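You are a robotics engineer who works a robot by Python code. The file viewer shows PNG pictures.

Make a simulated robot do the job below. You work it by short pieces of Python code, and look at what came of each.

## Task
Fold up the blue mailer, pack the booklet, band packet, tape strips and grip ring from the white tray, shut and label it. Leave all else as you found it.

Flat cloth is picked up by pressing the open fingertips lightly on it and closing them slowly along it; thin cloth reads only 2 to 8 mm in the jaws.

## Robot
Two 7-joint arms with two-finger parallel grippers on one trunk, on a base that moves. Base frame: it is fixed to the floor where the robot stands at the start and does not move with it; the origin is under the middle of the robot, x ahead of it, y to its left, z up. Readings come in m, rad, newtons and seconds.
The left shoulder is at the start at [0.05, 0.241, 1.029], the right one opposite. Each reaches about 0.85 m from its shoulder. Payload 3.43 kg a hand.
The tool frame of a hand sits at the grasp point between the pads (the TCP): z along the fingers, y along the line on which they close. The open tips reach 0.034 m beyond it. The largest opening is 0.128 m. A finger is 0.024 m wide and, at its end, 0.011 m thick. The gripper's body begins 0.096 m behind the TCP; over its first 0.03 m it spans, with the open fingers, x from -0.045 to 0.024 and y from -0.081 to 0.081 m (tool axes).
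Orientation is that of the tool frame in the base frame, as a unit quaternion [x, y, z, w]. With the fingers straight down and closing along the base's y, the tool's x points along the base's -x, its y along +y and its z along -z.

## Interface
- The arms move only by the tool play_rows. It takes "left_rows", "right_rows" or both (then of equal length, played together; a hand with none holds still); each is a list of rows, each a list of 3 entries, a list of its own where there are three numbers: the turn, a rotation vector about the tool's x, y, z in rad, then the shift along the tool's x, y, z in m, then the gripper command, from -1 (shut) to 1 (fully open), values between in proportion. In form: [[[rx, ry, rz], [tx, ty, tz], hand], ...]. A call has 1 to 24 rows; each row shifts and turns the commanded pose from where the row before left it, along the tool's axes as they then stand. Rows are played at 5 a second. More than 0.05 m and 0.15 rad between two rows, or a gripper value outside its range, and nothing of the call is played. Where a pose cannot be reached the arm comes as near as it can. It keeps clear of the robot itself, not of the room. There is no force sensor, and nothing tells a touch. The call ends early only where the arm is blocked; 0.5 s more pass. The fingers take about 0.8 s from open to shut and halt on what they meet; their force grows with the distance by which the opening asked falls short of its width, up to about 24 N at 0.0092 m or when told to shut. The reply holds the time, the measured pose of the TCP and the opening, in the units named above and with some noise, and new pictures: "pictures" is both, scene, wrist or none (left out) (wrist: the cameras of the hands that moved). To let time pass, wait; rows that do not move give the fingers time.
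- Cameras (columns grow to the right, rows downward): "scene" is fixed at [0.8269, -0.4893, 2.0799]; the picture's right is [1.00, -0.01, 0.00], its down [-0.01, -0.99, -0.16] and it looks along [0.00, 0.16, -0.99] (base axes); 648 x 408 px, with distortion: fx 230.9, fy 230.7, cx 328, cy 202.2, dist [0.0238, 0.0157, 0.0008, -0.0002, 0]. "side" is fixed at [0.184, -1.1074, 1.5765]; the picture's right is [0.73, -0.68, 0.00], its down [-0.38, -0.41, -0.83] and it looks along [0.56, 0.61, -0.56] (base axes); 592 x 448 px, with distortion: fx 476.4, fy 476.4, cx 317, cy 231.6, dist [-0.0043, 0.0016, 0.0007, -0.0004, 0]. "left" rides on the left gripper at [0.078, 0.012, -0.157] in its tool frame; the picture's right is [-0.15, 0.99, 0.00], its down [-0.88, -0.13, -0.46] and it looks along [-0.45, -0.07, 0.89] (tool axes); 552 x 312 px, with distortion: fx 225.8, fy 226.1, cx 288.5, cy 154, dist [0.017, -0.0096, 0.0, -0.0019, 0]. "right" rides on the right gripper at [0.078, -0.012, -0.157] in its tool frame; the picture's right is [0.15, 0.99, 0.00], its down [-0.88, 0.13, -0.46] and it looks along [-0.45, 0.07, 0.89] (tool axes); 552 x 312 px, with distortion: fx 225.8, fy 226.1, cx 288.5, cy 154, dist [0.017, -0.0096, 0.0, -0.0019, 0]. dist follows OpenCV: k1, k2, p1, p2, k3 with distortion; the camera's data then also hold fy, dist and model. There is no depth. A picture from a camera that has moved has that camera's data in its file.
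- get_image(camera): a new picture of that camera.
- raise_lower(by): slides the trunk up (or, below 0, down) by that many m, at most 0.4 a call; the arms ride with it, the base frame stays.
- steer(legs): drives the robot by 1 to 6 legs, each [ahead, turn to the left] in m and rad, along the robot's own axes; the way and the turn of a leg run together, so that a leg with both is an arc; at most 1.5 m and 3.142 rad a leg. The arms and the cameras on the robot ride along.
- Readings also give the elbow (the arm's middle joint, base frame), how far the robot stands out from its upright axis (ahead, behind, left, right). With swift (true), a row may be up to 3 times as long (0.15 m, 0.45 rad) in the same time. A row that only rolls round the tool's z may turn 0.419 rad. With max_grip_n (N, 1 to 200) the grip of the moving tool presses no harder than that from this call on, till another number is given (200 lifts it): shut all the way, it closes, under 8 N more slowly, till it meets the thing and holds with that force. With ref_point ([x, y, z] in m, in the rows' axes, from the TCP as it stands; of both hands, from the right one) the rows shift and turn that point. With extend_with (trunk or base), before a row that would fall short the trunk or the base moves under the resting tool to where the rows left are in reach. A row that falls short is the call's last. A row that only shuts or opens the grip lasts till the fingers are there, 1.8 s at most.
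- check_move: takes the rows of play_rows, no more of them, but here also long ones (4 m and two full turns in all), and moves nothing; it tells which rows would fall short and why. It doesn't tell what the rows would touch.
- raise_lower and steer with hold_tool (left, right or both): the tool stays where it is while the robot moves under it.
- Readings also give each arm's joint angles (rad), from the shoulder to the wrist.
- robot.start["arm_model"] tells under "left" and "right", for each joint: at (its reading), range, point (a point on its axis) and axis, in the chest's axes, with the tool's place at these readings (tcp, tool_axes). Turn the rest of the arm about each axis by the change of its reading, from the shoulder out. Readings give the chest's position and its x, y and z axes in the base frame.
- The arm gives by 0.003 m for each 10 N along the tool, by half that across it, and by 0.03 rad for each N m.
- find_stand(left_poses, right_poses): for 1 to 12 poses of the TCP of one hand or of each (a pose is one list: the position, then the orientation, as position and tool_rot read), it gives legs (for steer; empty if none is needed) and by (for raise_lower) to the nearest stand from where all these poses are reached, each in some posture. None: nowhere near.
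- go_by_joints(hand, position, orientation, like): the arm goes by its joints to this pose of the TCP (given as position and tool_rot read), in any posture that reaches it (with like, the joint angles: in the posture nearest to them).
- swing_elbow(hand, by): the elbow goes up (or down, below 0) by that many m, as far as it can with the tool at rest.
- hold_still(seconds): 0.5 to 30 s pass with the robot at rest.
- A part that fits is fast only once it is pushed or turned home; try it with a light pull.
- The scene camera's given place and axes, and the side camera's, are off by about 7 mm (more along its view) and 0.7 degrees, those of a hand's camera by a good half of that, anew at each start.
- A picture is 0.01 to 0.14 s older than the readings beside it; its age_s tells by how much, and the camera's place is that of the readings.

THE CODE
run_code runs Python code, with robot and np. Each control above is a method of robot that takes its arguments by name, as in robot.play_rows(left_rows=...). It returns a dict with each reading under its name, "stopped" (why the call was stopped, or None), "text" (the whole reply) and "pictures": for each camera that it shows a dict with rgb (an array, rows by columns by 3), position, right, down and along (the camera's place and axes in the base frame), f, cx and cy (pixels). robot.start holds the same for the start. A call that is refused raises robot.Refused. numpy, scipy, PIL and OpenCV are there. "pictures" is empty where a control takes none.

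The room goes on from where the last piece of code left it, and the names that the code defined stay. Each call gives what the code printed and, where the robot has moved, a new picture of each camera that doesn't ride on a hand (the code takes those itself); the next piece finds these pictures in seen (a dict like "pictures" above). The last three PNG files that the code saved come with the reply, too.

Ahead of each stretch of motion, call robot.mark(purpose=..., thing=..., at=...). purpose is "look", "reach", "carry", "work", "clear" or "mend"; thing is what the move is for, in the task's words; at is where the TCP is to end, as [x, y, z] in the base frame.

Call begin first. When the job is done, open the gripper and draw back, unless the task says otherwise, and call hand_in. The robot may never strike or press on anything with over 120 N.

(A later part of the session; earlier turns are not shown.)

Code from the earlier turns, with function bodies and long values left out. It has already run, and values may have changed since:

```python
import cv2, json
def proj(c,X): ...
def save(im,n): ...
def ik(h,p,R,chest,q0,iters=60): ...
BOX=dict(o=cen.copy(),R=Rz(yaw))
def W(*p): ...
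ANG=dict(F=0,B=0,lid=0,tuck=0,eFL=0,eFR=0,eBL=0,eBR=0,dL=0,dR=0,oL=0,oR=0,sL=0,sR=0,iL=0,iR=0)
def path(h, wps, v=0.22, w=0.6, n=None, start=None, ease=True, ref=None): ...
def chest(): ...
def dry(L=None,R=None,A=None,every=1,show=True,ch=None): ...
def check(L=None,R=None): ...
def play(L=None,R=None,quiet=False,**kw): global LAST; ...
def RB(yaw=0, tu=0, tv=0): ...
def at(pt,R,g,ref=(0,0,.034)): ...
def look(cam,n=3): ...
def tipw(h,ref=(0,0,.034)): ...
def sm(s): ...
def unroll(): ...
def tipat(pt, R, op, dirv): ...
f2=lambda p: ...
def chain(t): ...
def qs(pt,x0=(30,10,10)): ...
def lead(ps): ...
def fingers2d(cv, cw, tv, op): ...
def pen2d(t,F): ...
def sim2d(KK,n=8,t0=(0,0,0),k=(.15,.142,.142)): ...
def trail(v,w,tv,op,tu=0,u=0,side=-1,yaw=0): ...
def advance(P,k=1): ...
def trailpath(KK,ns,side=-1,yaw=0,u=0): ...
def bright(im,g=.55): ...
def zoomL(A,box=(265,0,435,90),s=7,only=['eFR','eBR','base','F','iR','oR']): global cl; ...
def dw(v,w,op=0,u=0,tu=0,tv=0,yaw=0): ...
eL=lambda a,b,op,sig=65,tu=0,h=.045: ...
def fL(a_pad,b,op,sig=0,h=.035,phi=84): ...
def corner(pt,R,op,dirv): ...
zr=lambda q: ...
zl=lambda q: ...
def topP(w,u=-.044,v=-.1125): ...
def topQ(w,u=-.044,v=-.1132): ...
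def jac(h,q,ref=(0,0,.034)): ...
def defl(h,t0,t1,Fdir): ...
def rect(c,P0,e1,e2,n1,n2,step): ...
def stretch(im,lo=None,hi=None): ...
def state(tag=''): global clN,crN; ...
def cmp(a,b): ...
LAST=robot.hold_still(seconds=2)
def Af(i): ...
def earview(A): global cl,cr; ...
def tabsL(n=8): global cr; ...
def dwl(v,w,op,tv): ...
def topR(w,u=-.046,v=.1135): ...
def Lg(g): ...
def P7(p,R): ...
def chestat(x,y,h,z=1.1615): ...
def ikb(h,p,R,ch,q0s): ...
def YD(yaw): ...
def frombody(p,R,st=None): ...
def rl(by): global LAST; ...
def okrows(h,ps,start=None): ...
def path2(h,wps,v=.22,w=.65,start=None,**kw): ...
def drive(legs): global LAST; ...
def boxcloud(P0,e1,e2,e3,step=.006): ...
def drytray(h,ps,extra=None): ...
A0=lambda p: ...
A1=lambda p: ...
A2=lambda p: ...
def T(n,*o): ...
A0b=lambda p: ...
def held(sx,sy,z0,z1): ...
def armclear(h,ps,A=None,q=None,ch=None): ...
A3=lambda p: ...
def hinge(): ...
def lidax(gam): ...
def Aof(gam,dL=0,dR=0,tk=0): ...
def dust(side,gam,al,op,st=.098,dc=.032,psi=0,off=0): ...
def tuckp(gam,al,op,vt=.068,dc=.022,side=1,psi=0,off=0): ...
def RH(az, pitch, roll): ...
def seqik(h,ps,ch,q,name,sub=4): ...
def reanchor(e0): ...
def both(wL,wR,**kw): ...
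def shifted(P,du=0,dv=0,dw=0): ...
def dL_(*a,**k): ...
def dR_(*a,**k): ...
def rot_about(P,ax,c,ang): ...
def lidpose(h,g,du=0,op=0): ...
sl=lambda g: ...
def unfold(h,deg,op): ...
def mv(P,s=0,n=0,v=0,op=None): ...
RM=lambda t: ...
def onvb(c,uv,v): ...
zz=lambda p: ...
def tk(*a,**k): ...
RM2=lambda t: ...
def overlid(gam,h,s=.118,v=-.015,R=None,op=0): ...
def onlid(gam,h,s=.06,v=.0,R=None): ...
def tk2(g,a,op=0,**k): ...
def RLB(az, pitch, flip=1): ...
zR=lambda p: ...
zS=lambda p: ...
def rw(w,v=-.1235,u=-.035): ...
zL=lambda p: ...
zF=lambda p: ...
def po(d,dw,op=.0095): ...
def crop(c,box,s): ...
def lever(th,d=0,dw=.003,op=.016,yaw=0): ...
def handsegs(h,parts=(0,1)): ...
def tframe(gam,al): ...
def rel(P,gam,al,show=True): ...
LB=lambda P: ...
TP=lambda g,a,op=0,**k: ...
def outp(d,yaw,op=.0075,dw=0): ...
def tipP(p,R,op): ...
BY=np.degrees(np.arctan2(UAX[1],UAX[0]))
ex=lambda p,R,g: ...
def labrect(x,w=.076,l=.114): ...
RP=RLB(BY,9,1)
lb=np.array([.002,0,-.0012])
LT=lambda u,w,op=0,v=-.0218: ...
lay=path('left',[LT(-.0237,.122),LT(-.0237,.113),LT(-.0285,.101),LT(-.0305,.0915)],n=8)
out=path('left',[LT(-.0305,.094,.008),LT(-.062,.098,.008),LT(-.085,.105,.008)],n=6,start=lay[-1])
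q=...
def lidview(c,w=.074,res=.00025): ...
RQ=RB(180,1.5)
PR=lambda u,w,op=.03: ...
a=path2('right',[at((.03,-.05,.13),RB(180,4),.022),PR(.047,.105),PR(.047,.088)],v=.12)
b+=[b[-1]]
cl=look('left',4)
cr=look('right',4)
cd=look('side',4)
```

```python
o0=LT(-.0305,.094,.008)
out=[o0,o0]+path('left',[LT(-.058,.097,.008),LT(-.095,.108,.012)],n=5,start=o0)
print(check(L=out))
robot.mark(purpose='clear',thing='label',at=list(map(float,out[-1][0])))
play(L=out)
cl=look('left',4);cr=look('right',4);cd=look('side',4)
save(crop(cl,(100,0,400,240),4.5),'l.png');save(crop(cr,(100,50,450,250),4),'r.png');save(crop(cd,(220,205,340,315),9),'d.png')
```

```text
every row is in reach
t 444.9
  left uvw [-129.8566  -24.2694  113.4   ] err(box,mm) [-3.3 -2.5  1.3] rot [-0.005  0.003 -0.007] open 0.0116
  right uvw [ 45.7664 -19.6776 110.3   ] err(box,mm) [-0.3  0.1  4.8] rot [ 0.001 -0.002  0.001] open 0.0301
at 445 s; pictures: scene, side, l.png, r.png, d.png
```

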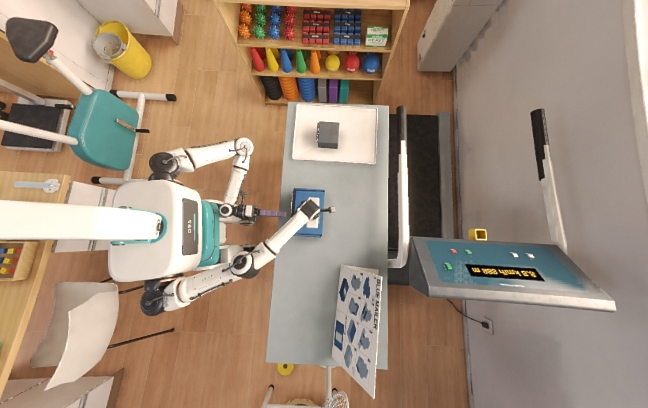

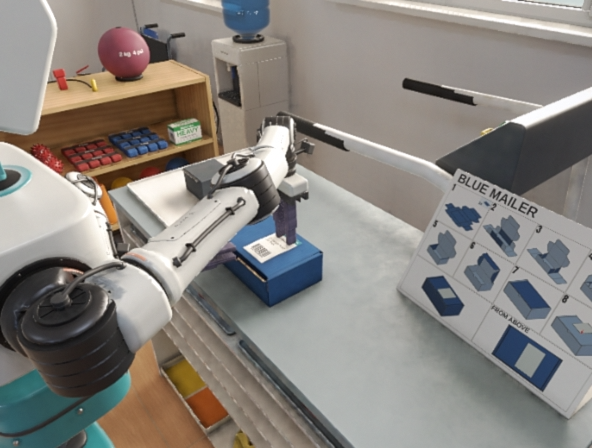

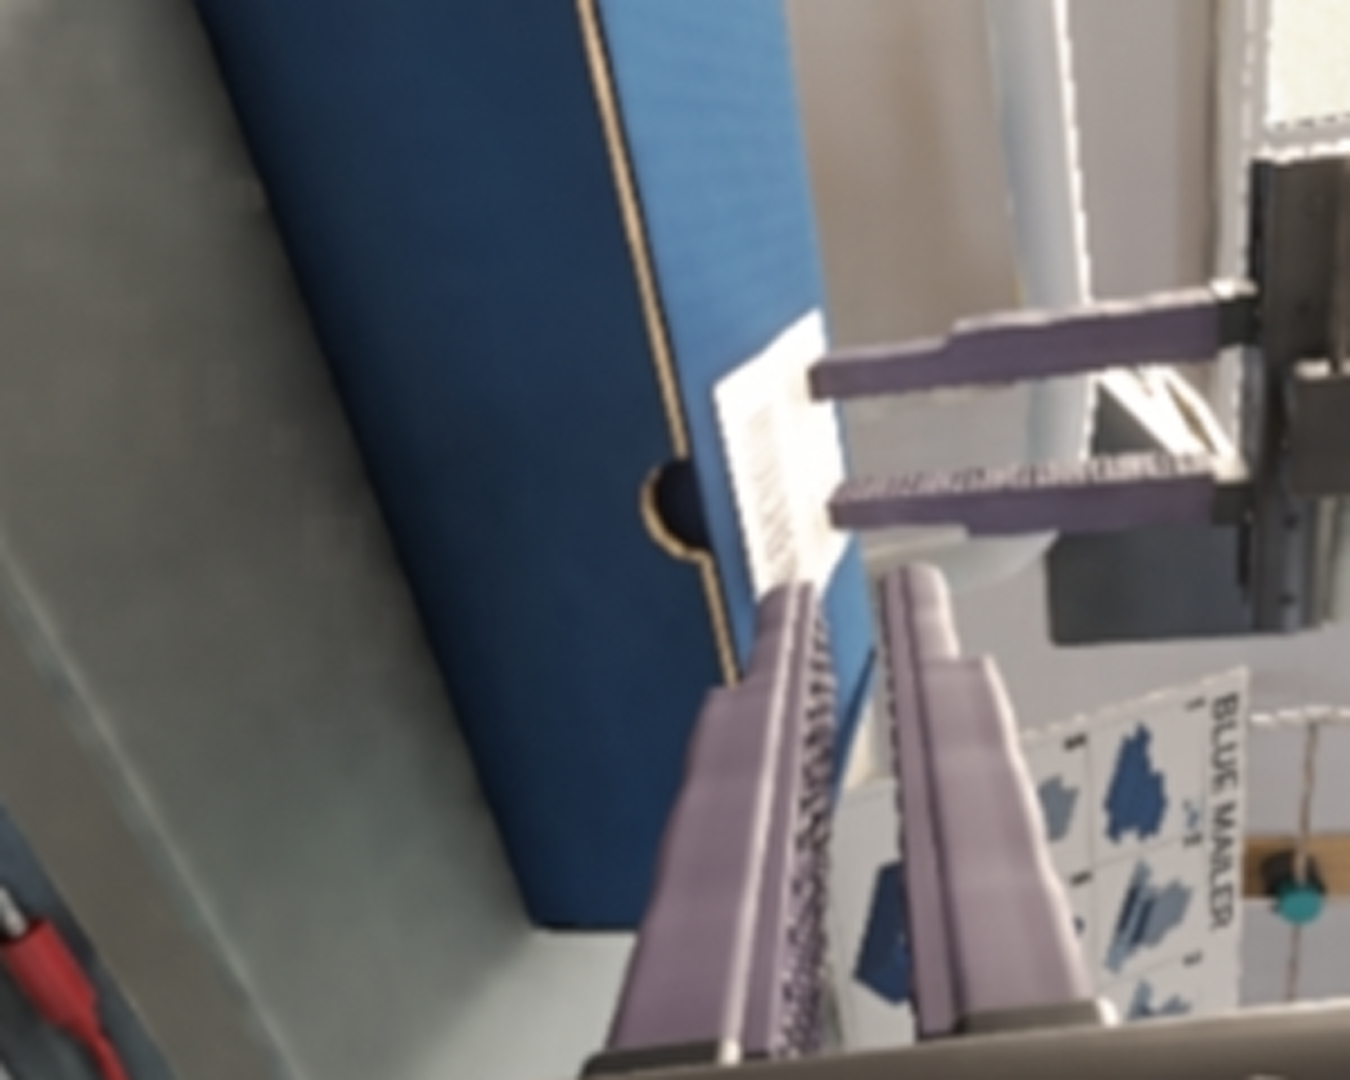

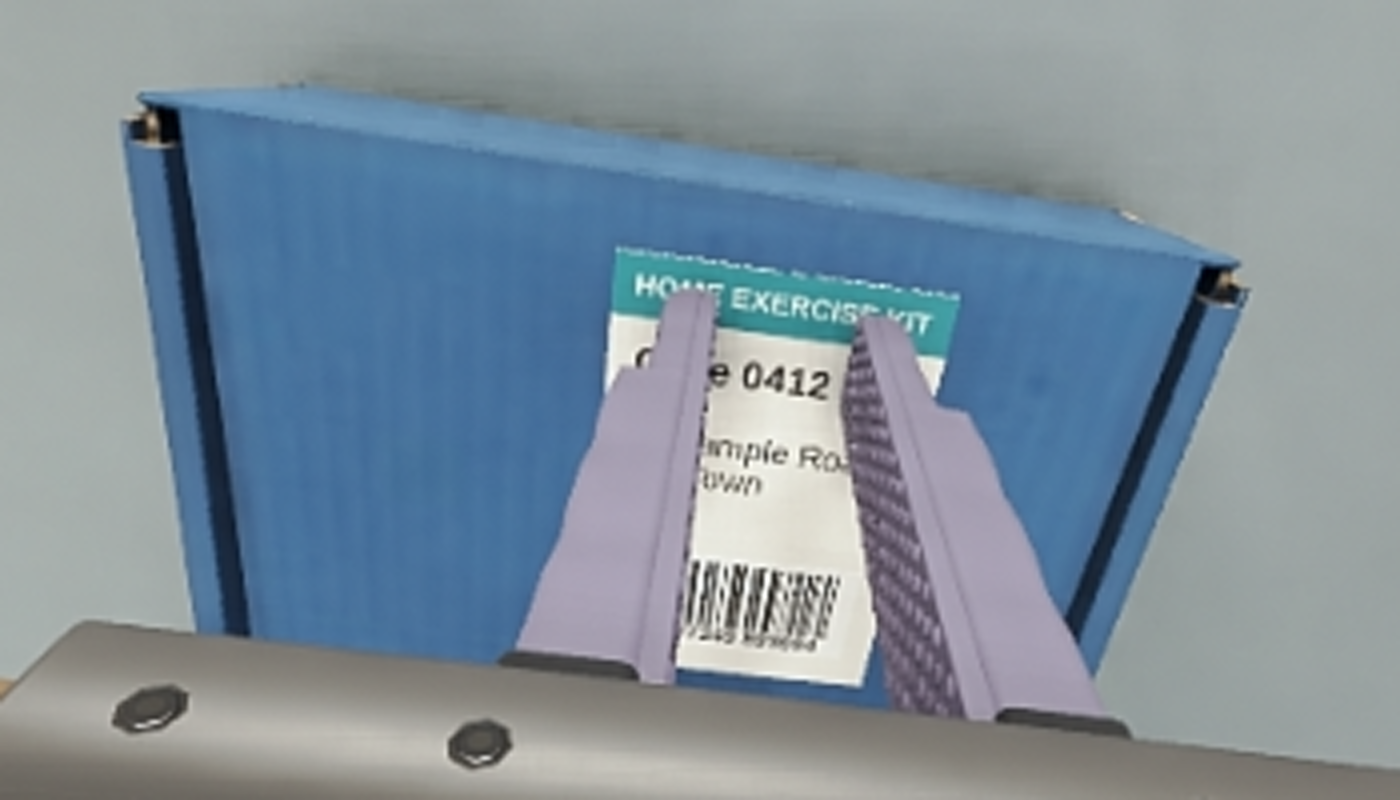

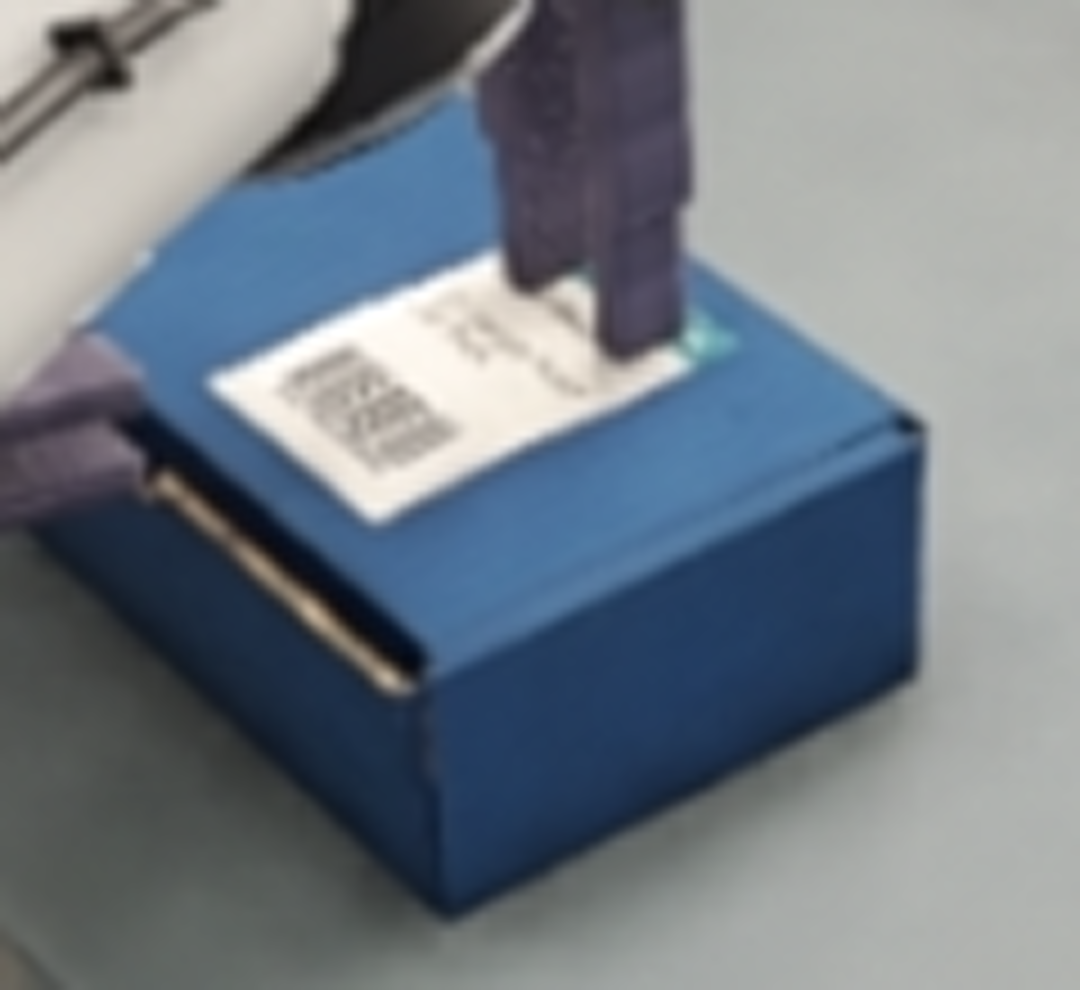

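```python
ps=path('right',[PR(.047,.083),PR(.028,.090),PR(.008,.084)],n=4)
ps+=path('right',[PR(.008,.069)],n=3,start=ps[-1]);ps+=[ps[-1]]
robot.mark(purpose='work',thing='label (press the middle)',at=list(map(float,ps[-1][0])))
play(R=ps)
print('tip',tipw('right'))
cl=look('left',4);cr=look('right',4);cd=look('side',4)
save(crop(cl,(100,0,400,240),4.5),'l.png');save(crop(cr,(100,20,450,250),4),'r.png');save(crop(cd,(220,205,340,315),9),'d.png')
```

```text
t 446.6
  left uvw [-129.9678  -24.0754  113.3   ] err(box,mm) [-3.4 -2.3  1.2] rot [-0.004  0.004 -0.008] open 0.0116
  right uvw [  6.2791 -21.0247 108.7   ] err(box,mm) [-0.8 -1.2  5.7] rot [ 0.001 -0.004  0.001] open 0.03
tip [  7.298  -20.9952  74.7153]
at 447 s; pictures: scene, side, l.png, r.png, d.png
```

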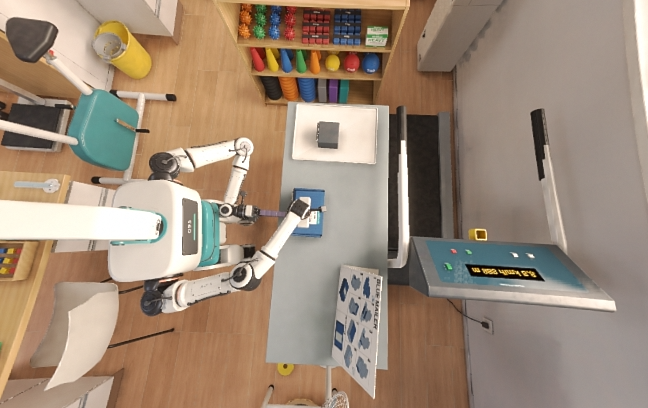

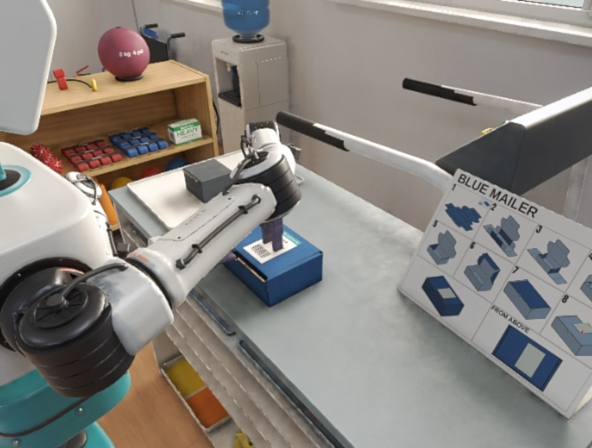

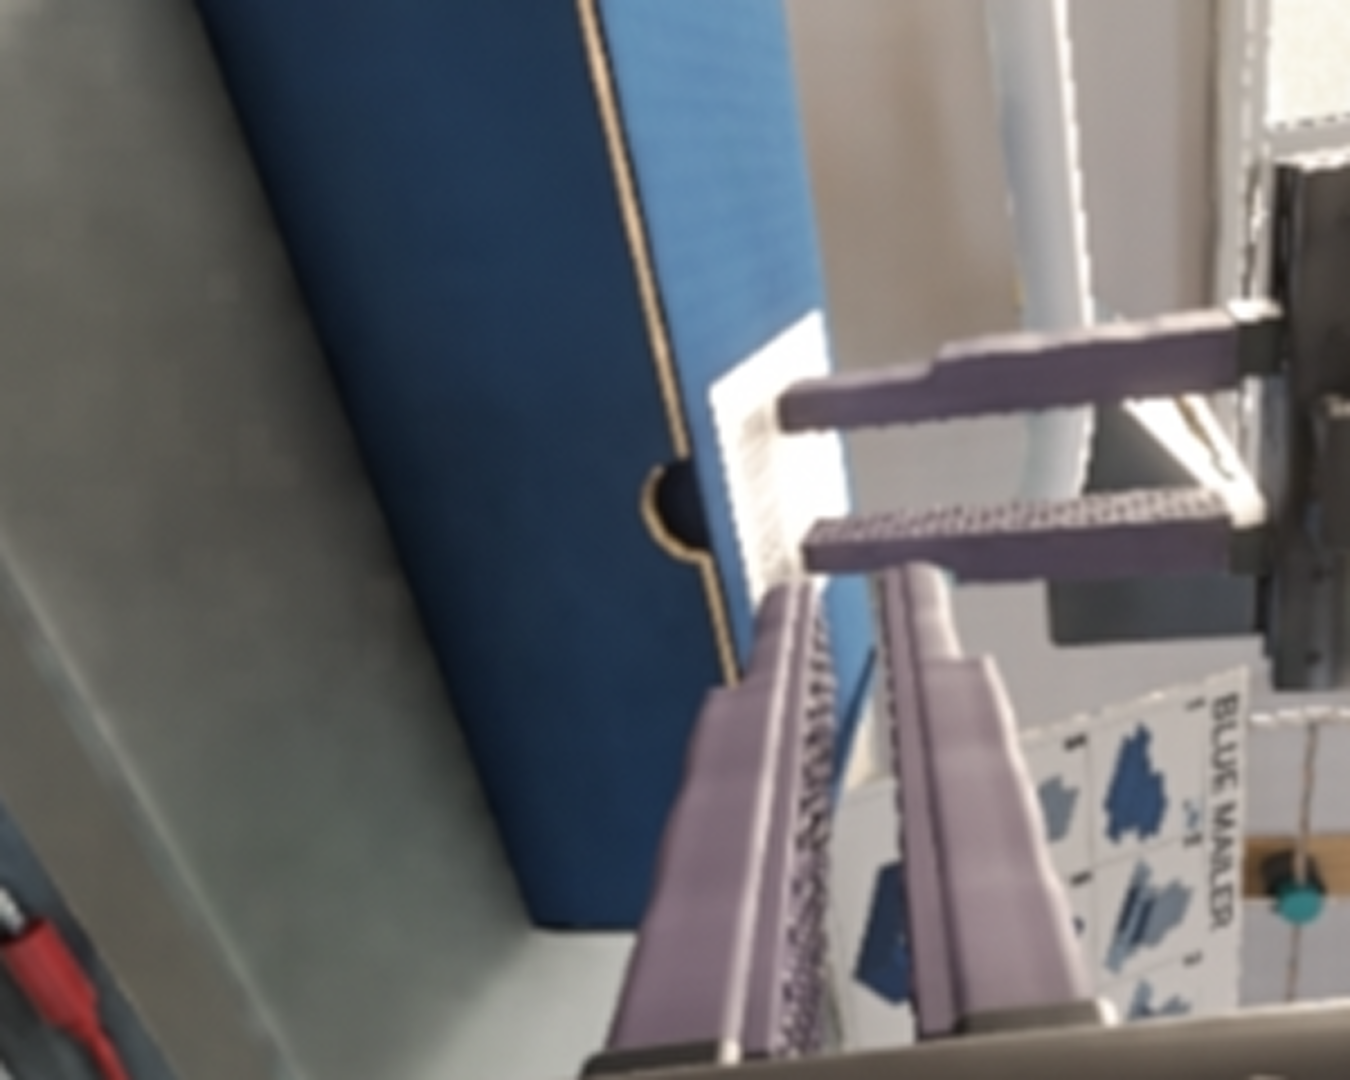

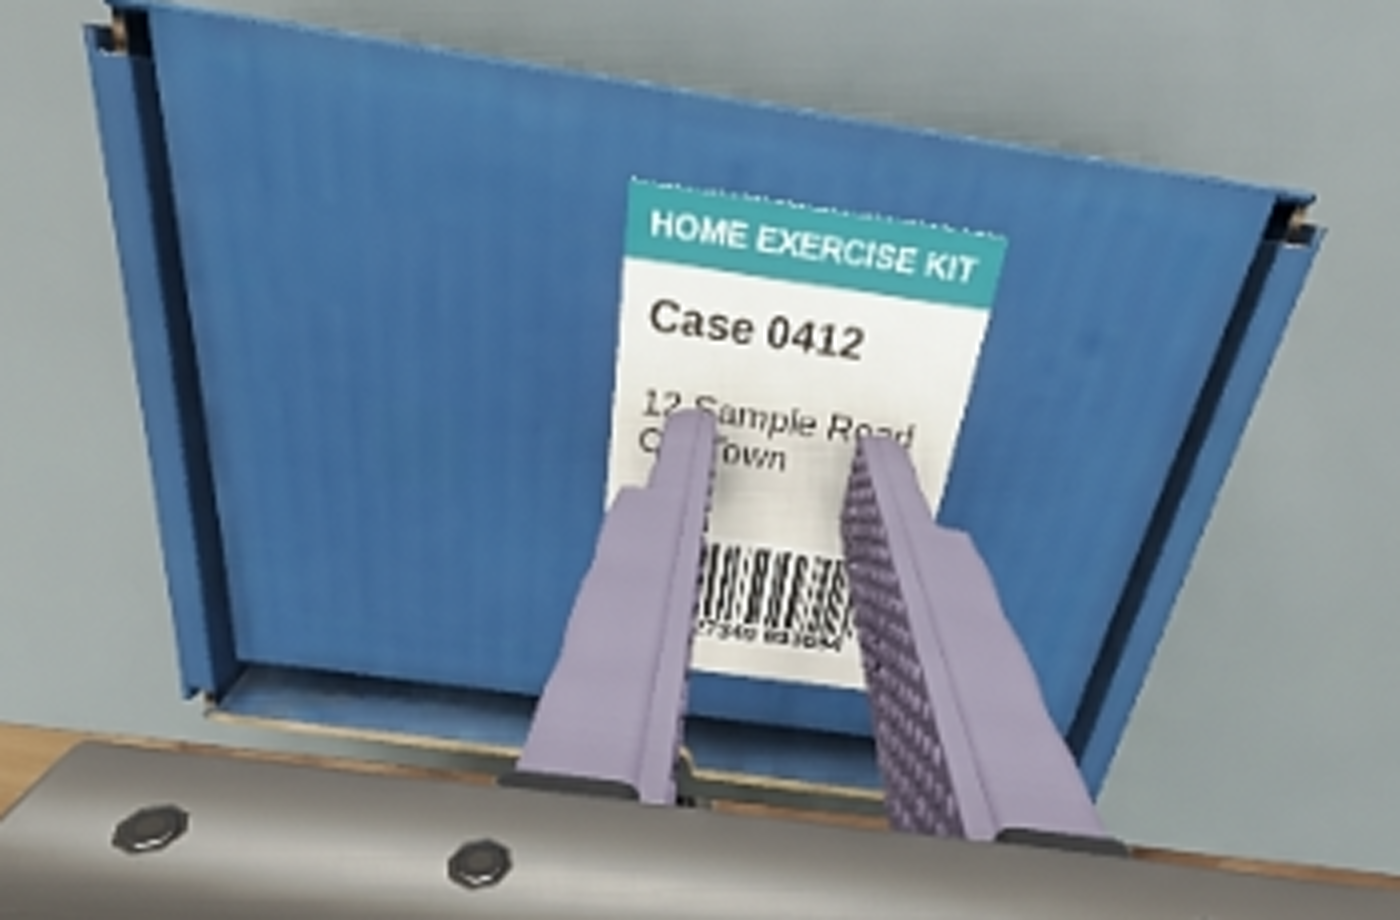

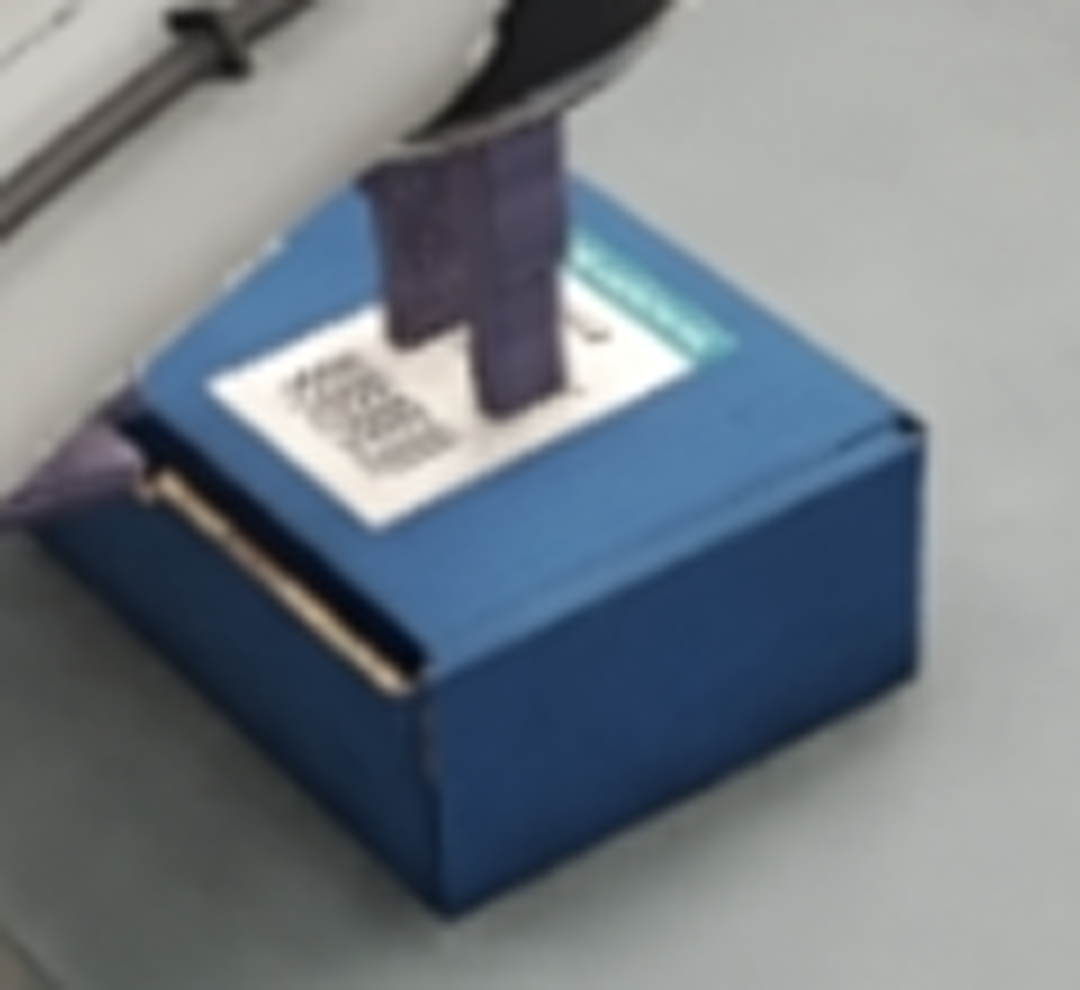

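```python
ps=path('right',[PR(.008,.081),PR(-.011,.088),PR(-.030,.082)],n=4)
ps+=path('right',[PR(-.030,.0672)],n=3,start=ps[-1]);ps+=[ps[-1]]
dry(R=ps,A=ANG,every=4)
robot.mark(purpose='work',thing='label (press the barcode end)',at=list(map(float,ps[-1][0])))
play(R=ps)
print('tip',tipw('right'))
cl=look('left',4);cr=look('right',4);cd=look('side',4)
save(crop(cl,(100,0,400,240),4.5),'l.png');save(crop(cr,(80,0,450,250),3.8),'r.png');save(crop(cd,(220,205,340,315),9),'d.png')
```

```text
0 | r ik 0/0.00 mg0.33(j2) z83 card283 lid:5 | hh 85
 4 | r ik 0/0.00 mg0.40(j2) z80 card292 lid:2 | hh 47
 7 | r ik 0/0.00 mg0.41(j2) z69 card290 lid:-5 | hh 47
t 448.3
  left uvw [-129.9621  -24.1752  113.3   ] err(box,mm) [-3.4 -2.4  1.2] rot [-0.004  0.004 -0.008] open 0.0116
  right uvw [-30.8917 -20.8376 107.1   ] err(box,mm) [-0.  -1.   5.9] rot [ 0.001 -0.004  0.003] open 0.03
tip [-29.8727 -20.8071  73.1153]
at 448 s; pictures: scene, side, l.png, r.png, d.png
```

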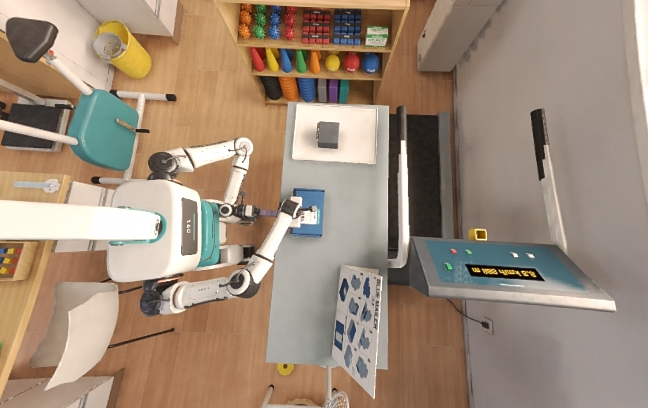

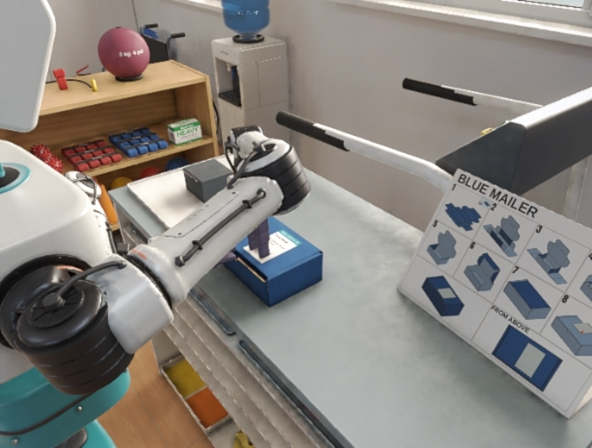

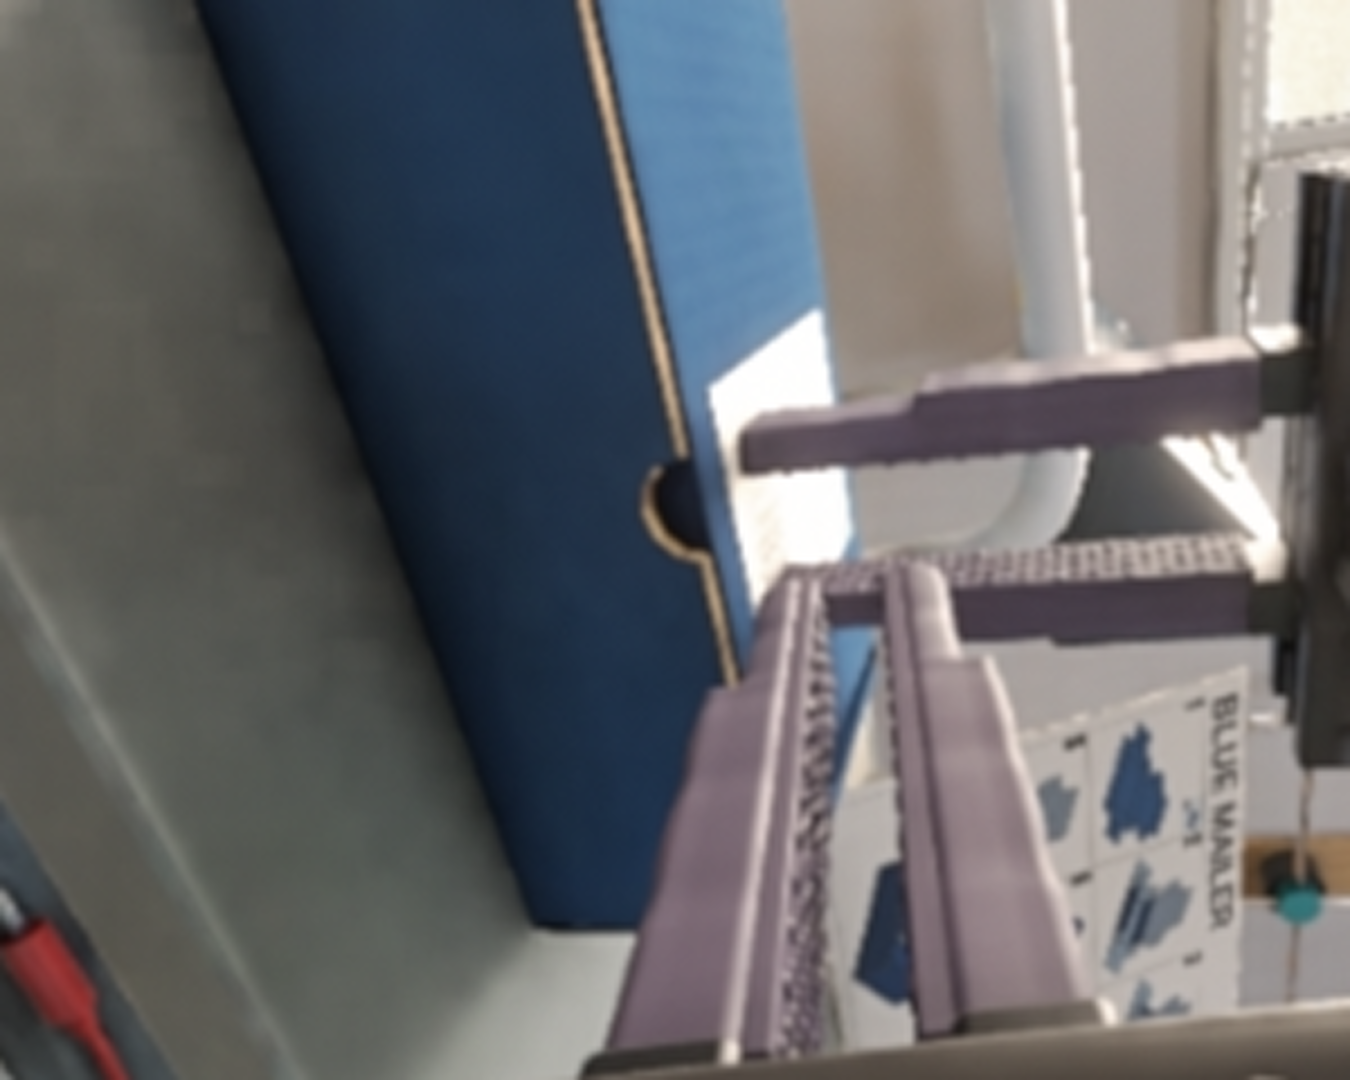

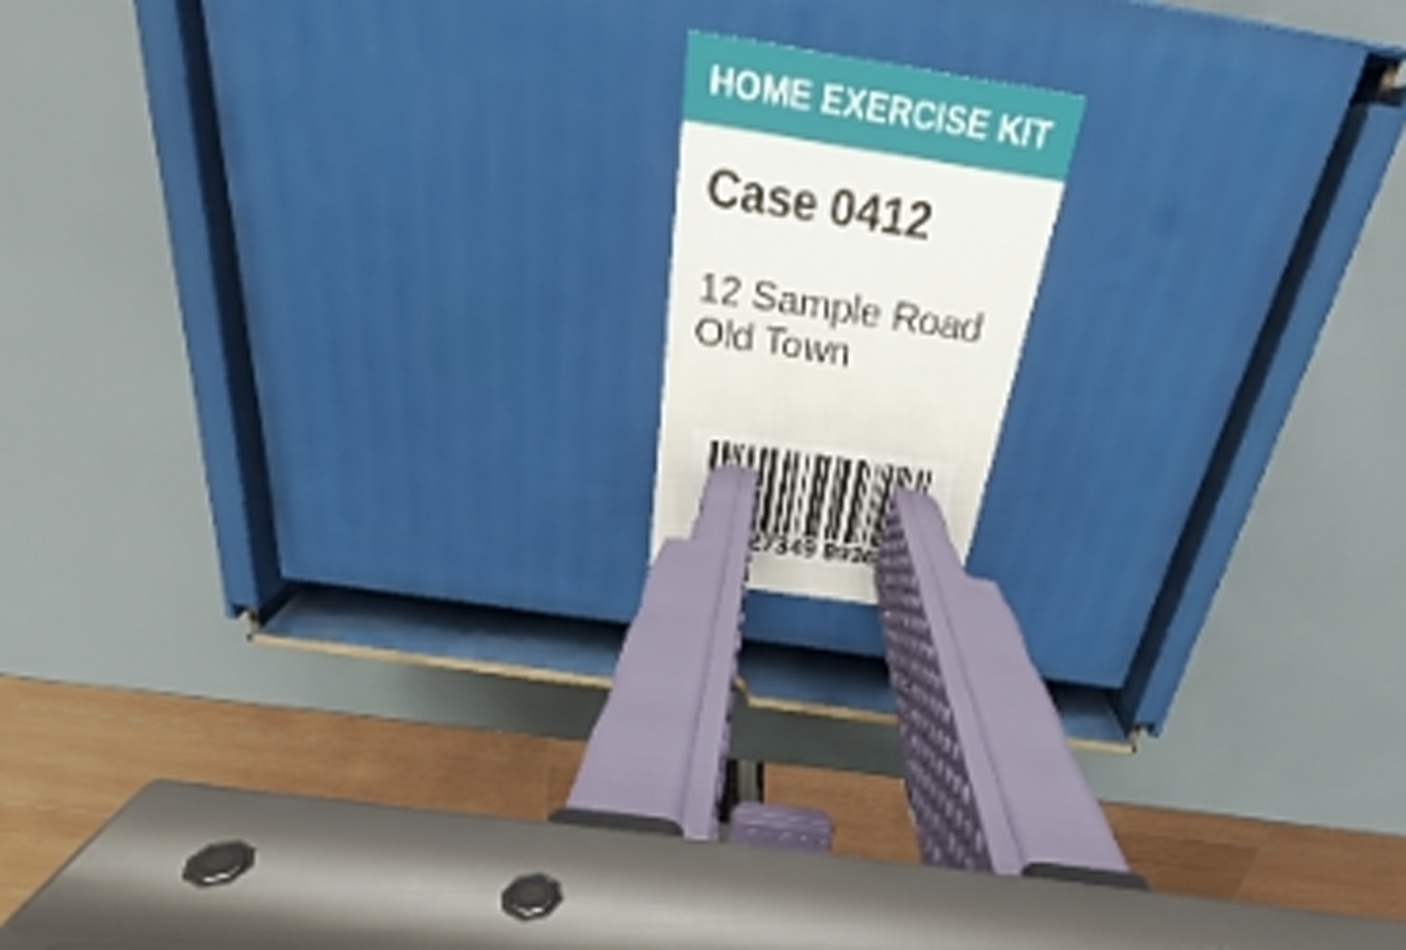

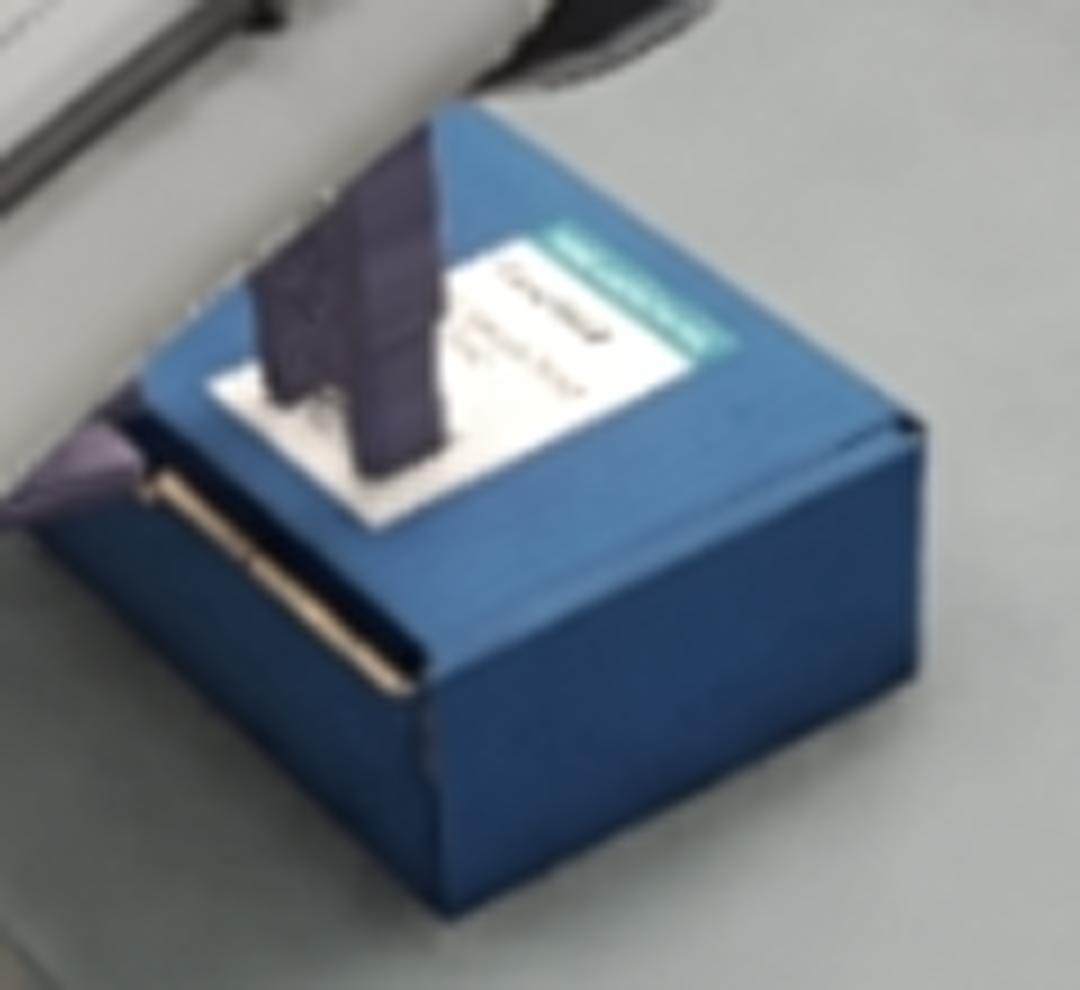

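```python
endR=at((-.06,-.19,.20),RB(180,8),.08)
endL=tipP(W(-.115,.13,.19),RLB(BY-14,12,1),.08)
wR=[PR(-.030,.11,.036),endR];wL=[tipP(W(-.102,.02,.135),RLB(BY-4,10,1),.025),endL]
a,b=both(wL,wR,v=.18)
dry(L=a,R=b,A=ANG);print(check(L=a,R=b))
```

```text
0 | l ik 0/0.00 mg0.01(j7) z65 card274  | r ik 0/0.00 mg0.40(j2) z97 card295 lid:19 | hh 50
 1 | l ik 0/0.00 mg0.04(j7) z77 card265  | r ik 0/0.00 mg0.41(j2) z119 card300  | hh 54
 2 | l ik 0/0.00 mg0.05(j4) z90 card255  | r ik 0/0.00 mg0.44(j2) z140 card312  | hh 57
 3 | l ik 6/0.02 mg0.00(j4) z103 card247  | r ik 0/0.00 mg0.50(j6) z161 card316  | hh 72
 4 | l ik 25/0.06 mg0.00(j4) z116 card234  | r ik 0/0.00 mg0.50(j6) z179 card312  | hh 106
 5 | l ik 37/0.08 mg0.00(j4) z127 card219  | r ik 0/0.00 mg0.50(j6) z192 card309  | hh 152
 6 | l ik 40/0.08 mg0.00(j4) z136 card205  | r ik 0/0.00 mg0.50(j6) z199 card308  | hh 199
 7 | l ik 35/0.07 mg0.00(j4) z143 card194  | r ik 0/0.00 mg0.49(j6) z201 card310  | hh 244
left hand would fall short: row 4, 5, 6, 7, 8 (row 4: joint 4, 7 at its end (1 is at the shoulder); short by 0.016 m and 0.017 rad; the last pose is in reach with the trunk moved by -0.25 m; with extend_with the robot looks for a place from which the rows are in reach)
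at 448 s; pictures: scene, side
```

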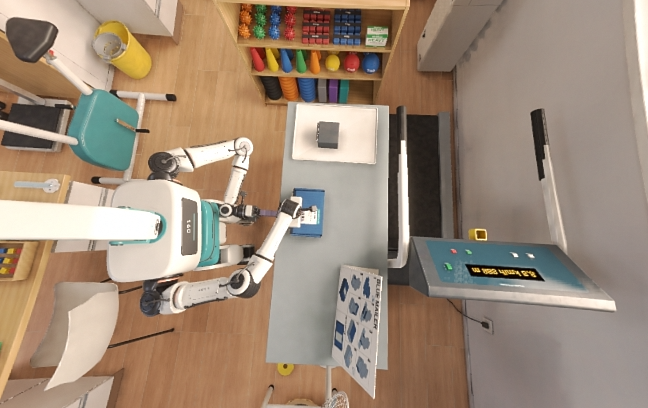

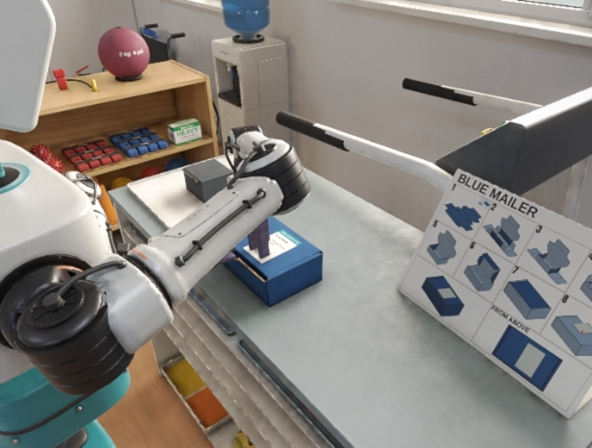

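```python
best=[]
for (u,v,w) in ((-.11,.17,.14),(-.10,.20,.15),(-.12,.22,.13)):
  for az in (-25,-40):
    for roll in (-90,-60,-120):
        eL=tipP(W(u,v,w),RH(az,10,roll),.08);mL=tipP(W(-.102,.04,.122),RH(BY+(az-BY)*.35,9.5,-90+(roll+90)*.35),.03)
        ps=path2('left',[mL,eL],v=.18);q=np.array(LAST['left_joint angles']);e=0;ms=[]
        for p,R,g in ps:
            q,ep,er,mg,pts=ik('left',p,R,chest(),q,30);e=max(e,ep);ms.append(mg)
        best.append((e,-ms[-1],(u,v,w),az,roll,len(ps),min(ms),mL,eL))
best.sort(key=lambda x:(x[0]>.0005,x[1]))
for x in best[:6]: print(np.round(x[0],4),np.round(x[1],2),x[2:6],np.round(x[6],2))
wL=list(best[0][7:9]);a,b=both(wL,wR,v=.18)
dry(L=a,R=b,A=ANG);drytray('left',a[-3:],ex);print(check(L=a,R=b))
```

```text
0.0 -0.56 ((-0.12, 0.22, 0.13), -40, -120, 9) 0.08
0.0 -0.56 ((-0.12, 0.22, 0.13), -40, -90, 9) 0.05
0.0 -0.56 ((-0.12, 0.22, 0.13), -40, -60, 9) 0.01
0.0 -0.51 ((-0.1, 0.2, 0.15), -40, -120, 8) 0.08
0.0 -0.51 ((-0.1, 0.2, 0.15), -40, -90, 8) 0.05
0.0 -0.51 ((-0.1, 0.2, 0.15), -40, -60, 9) 0.0
 0 | l ik 0/0.00 mg0.08(j7) z59 card261  | r ik 0/0.00 mg0.40(j2) z94 card294 lid:16 | hh 49
 1 | l ik 0/0.00 mg0.12(j4) z64 card236  | r ik 0/0.00 mg0.40(j2) z114 card298  | hh 54
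 2 | l ik 0/0.00 mg0.09(j4) z67 card209  | r ik 0/0.00 mg0.42(j2) z133 card306  | hh 63
 3 | l ik 0/0.00 mg0.09(j4) z71 card185  | r ik 0/0.00 mg0.48(j2) z152 card318  | hh 90
 4 | l ik 0/0.00 mg0.14(j4) z74 card167  | r ik 0/0.00 mg0.50(j6) z170 card315  | hh 136
 5 | l ik 0/0.00 mg0.22(j4) z76 card156  | r ik 0/0.00 mg0.50(j6) z184 card311  | hh 191
 6 | l ik 0/0.00 mg0.33(j4) z77 card139  | r ik 0/0.00 mg0.50(j6) z194 card308  | hh 251
 7 | l ik 0/0.00 mg0.44(j4) z77 card120  | r ik 0/0.00 mg0.50(j6) z199 card308  | hh 306
 8 | l ik 0/0.00 mg0.56(j4) z78 card103  | r ik 0/0.00 mg0.49(j6) z201 card310  | hh 359
 0 [ 0.577 -0.16   0.997] g0.066 ik 0/0.00 mg0.33(j4) disp 228 box 66 hh 123 tray 143 table 77
 1 [ 0.577 -0.131  0.998] g0.073 ik 0/0.00 mg0.44(j4) disp 212 box 85 hh 150 tray 124 table 77
 2 [ 0.577 -0.104  0.998] g0.080 ik 0/0.00 mg0.56(j4) disp 193 box 107 hh 176 tray 108 table 78
every row is in reach
at 448 s; pictures: scene, side
```

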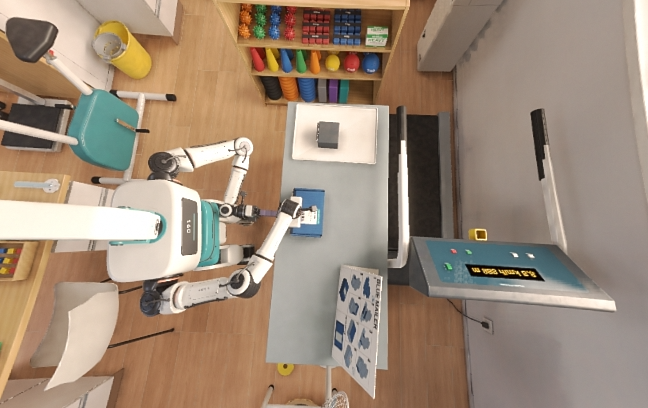

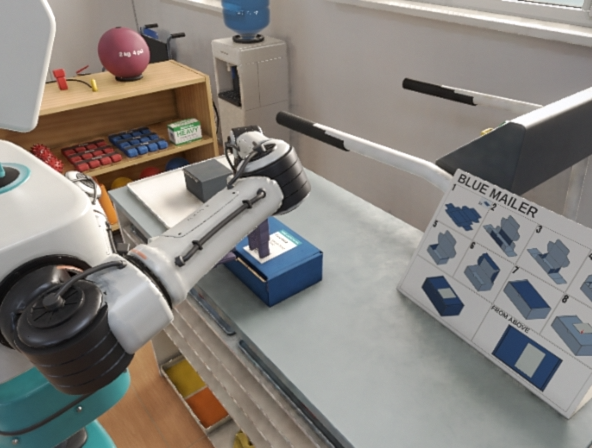

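```python
wR=[PR(-.030,.11,.03),endR];a,b=both(wL,wR,v=.18)
robot.mark(purpose='clear',thing='blue mailer and label',at=list(map(float,endR[0])))
play(L=a,R=b)
cl=look('left',4);cr=look('right',4);cd=look('side',4);cs=look('scene',4)
save(crop(cl,(0,0,552,312),2.5),'l.png');save(crop(cr,(0,0,552,312),2.5),'r.png');save(lidview(cr,.0745),'o.png')
```

```text
t 451.4
  left uvw [-147.595   239.7492  135.5   ] err(box,mm) [-0.8 -0.3 -0.4] rot [ 0.001  0.004 -0.002] open 0.0804
  right uvw [ -63.3239 -190.055   232.4   ] err(box,mm) [ 1.4 -0.1 -1.3] rot [0.004 0.001 0.007] open 0.0801
at 451 s; pictures: scene, side, l.png, r.png, o.png
```

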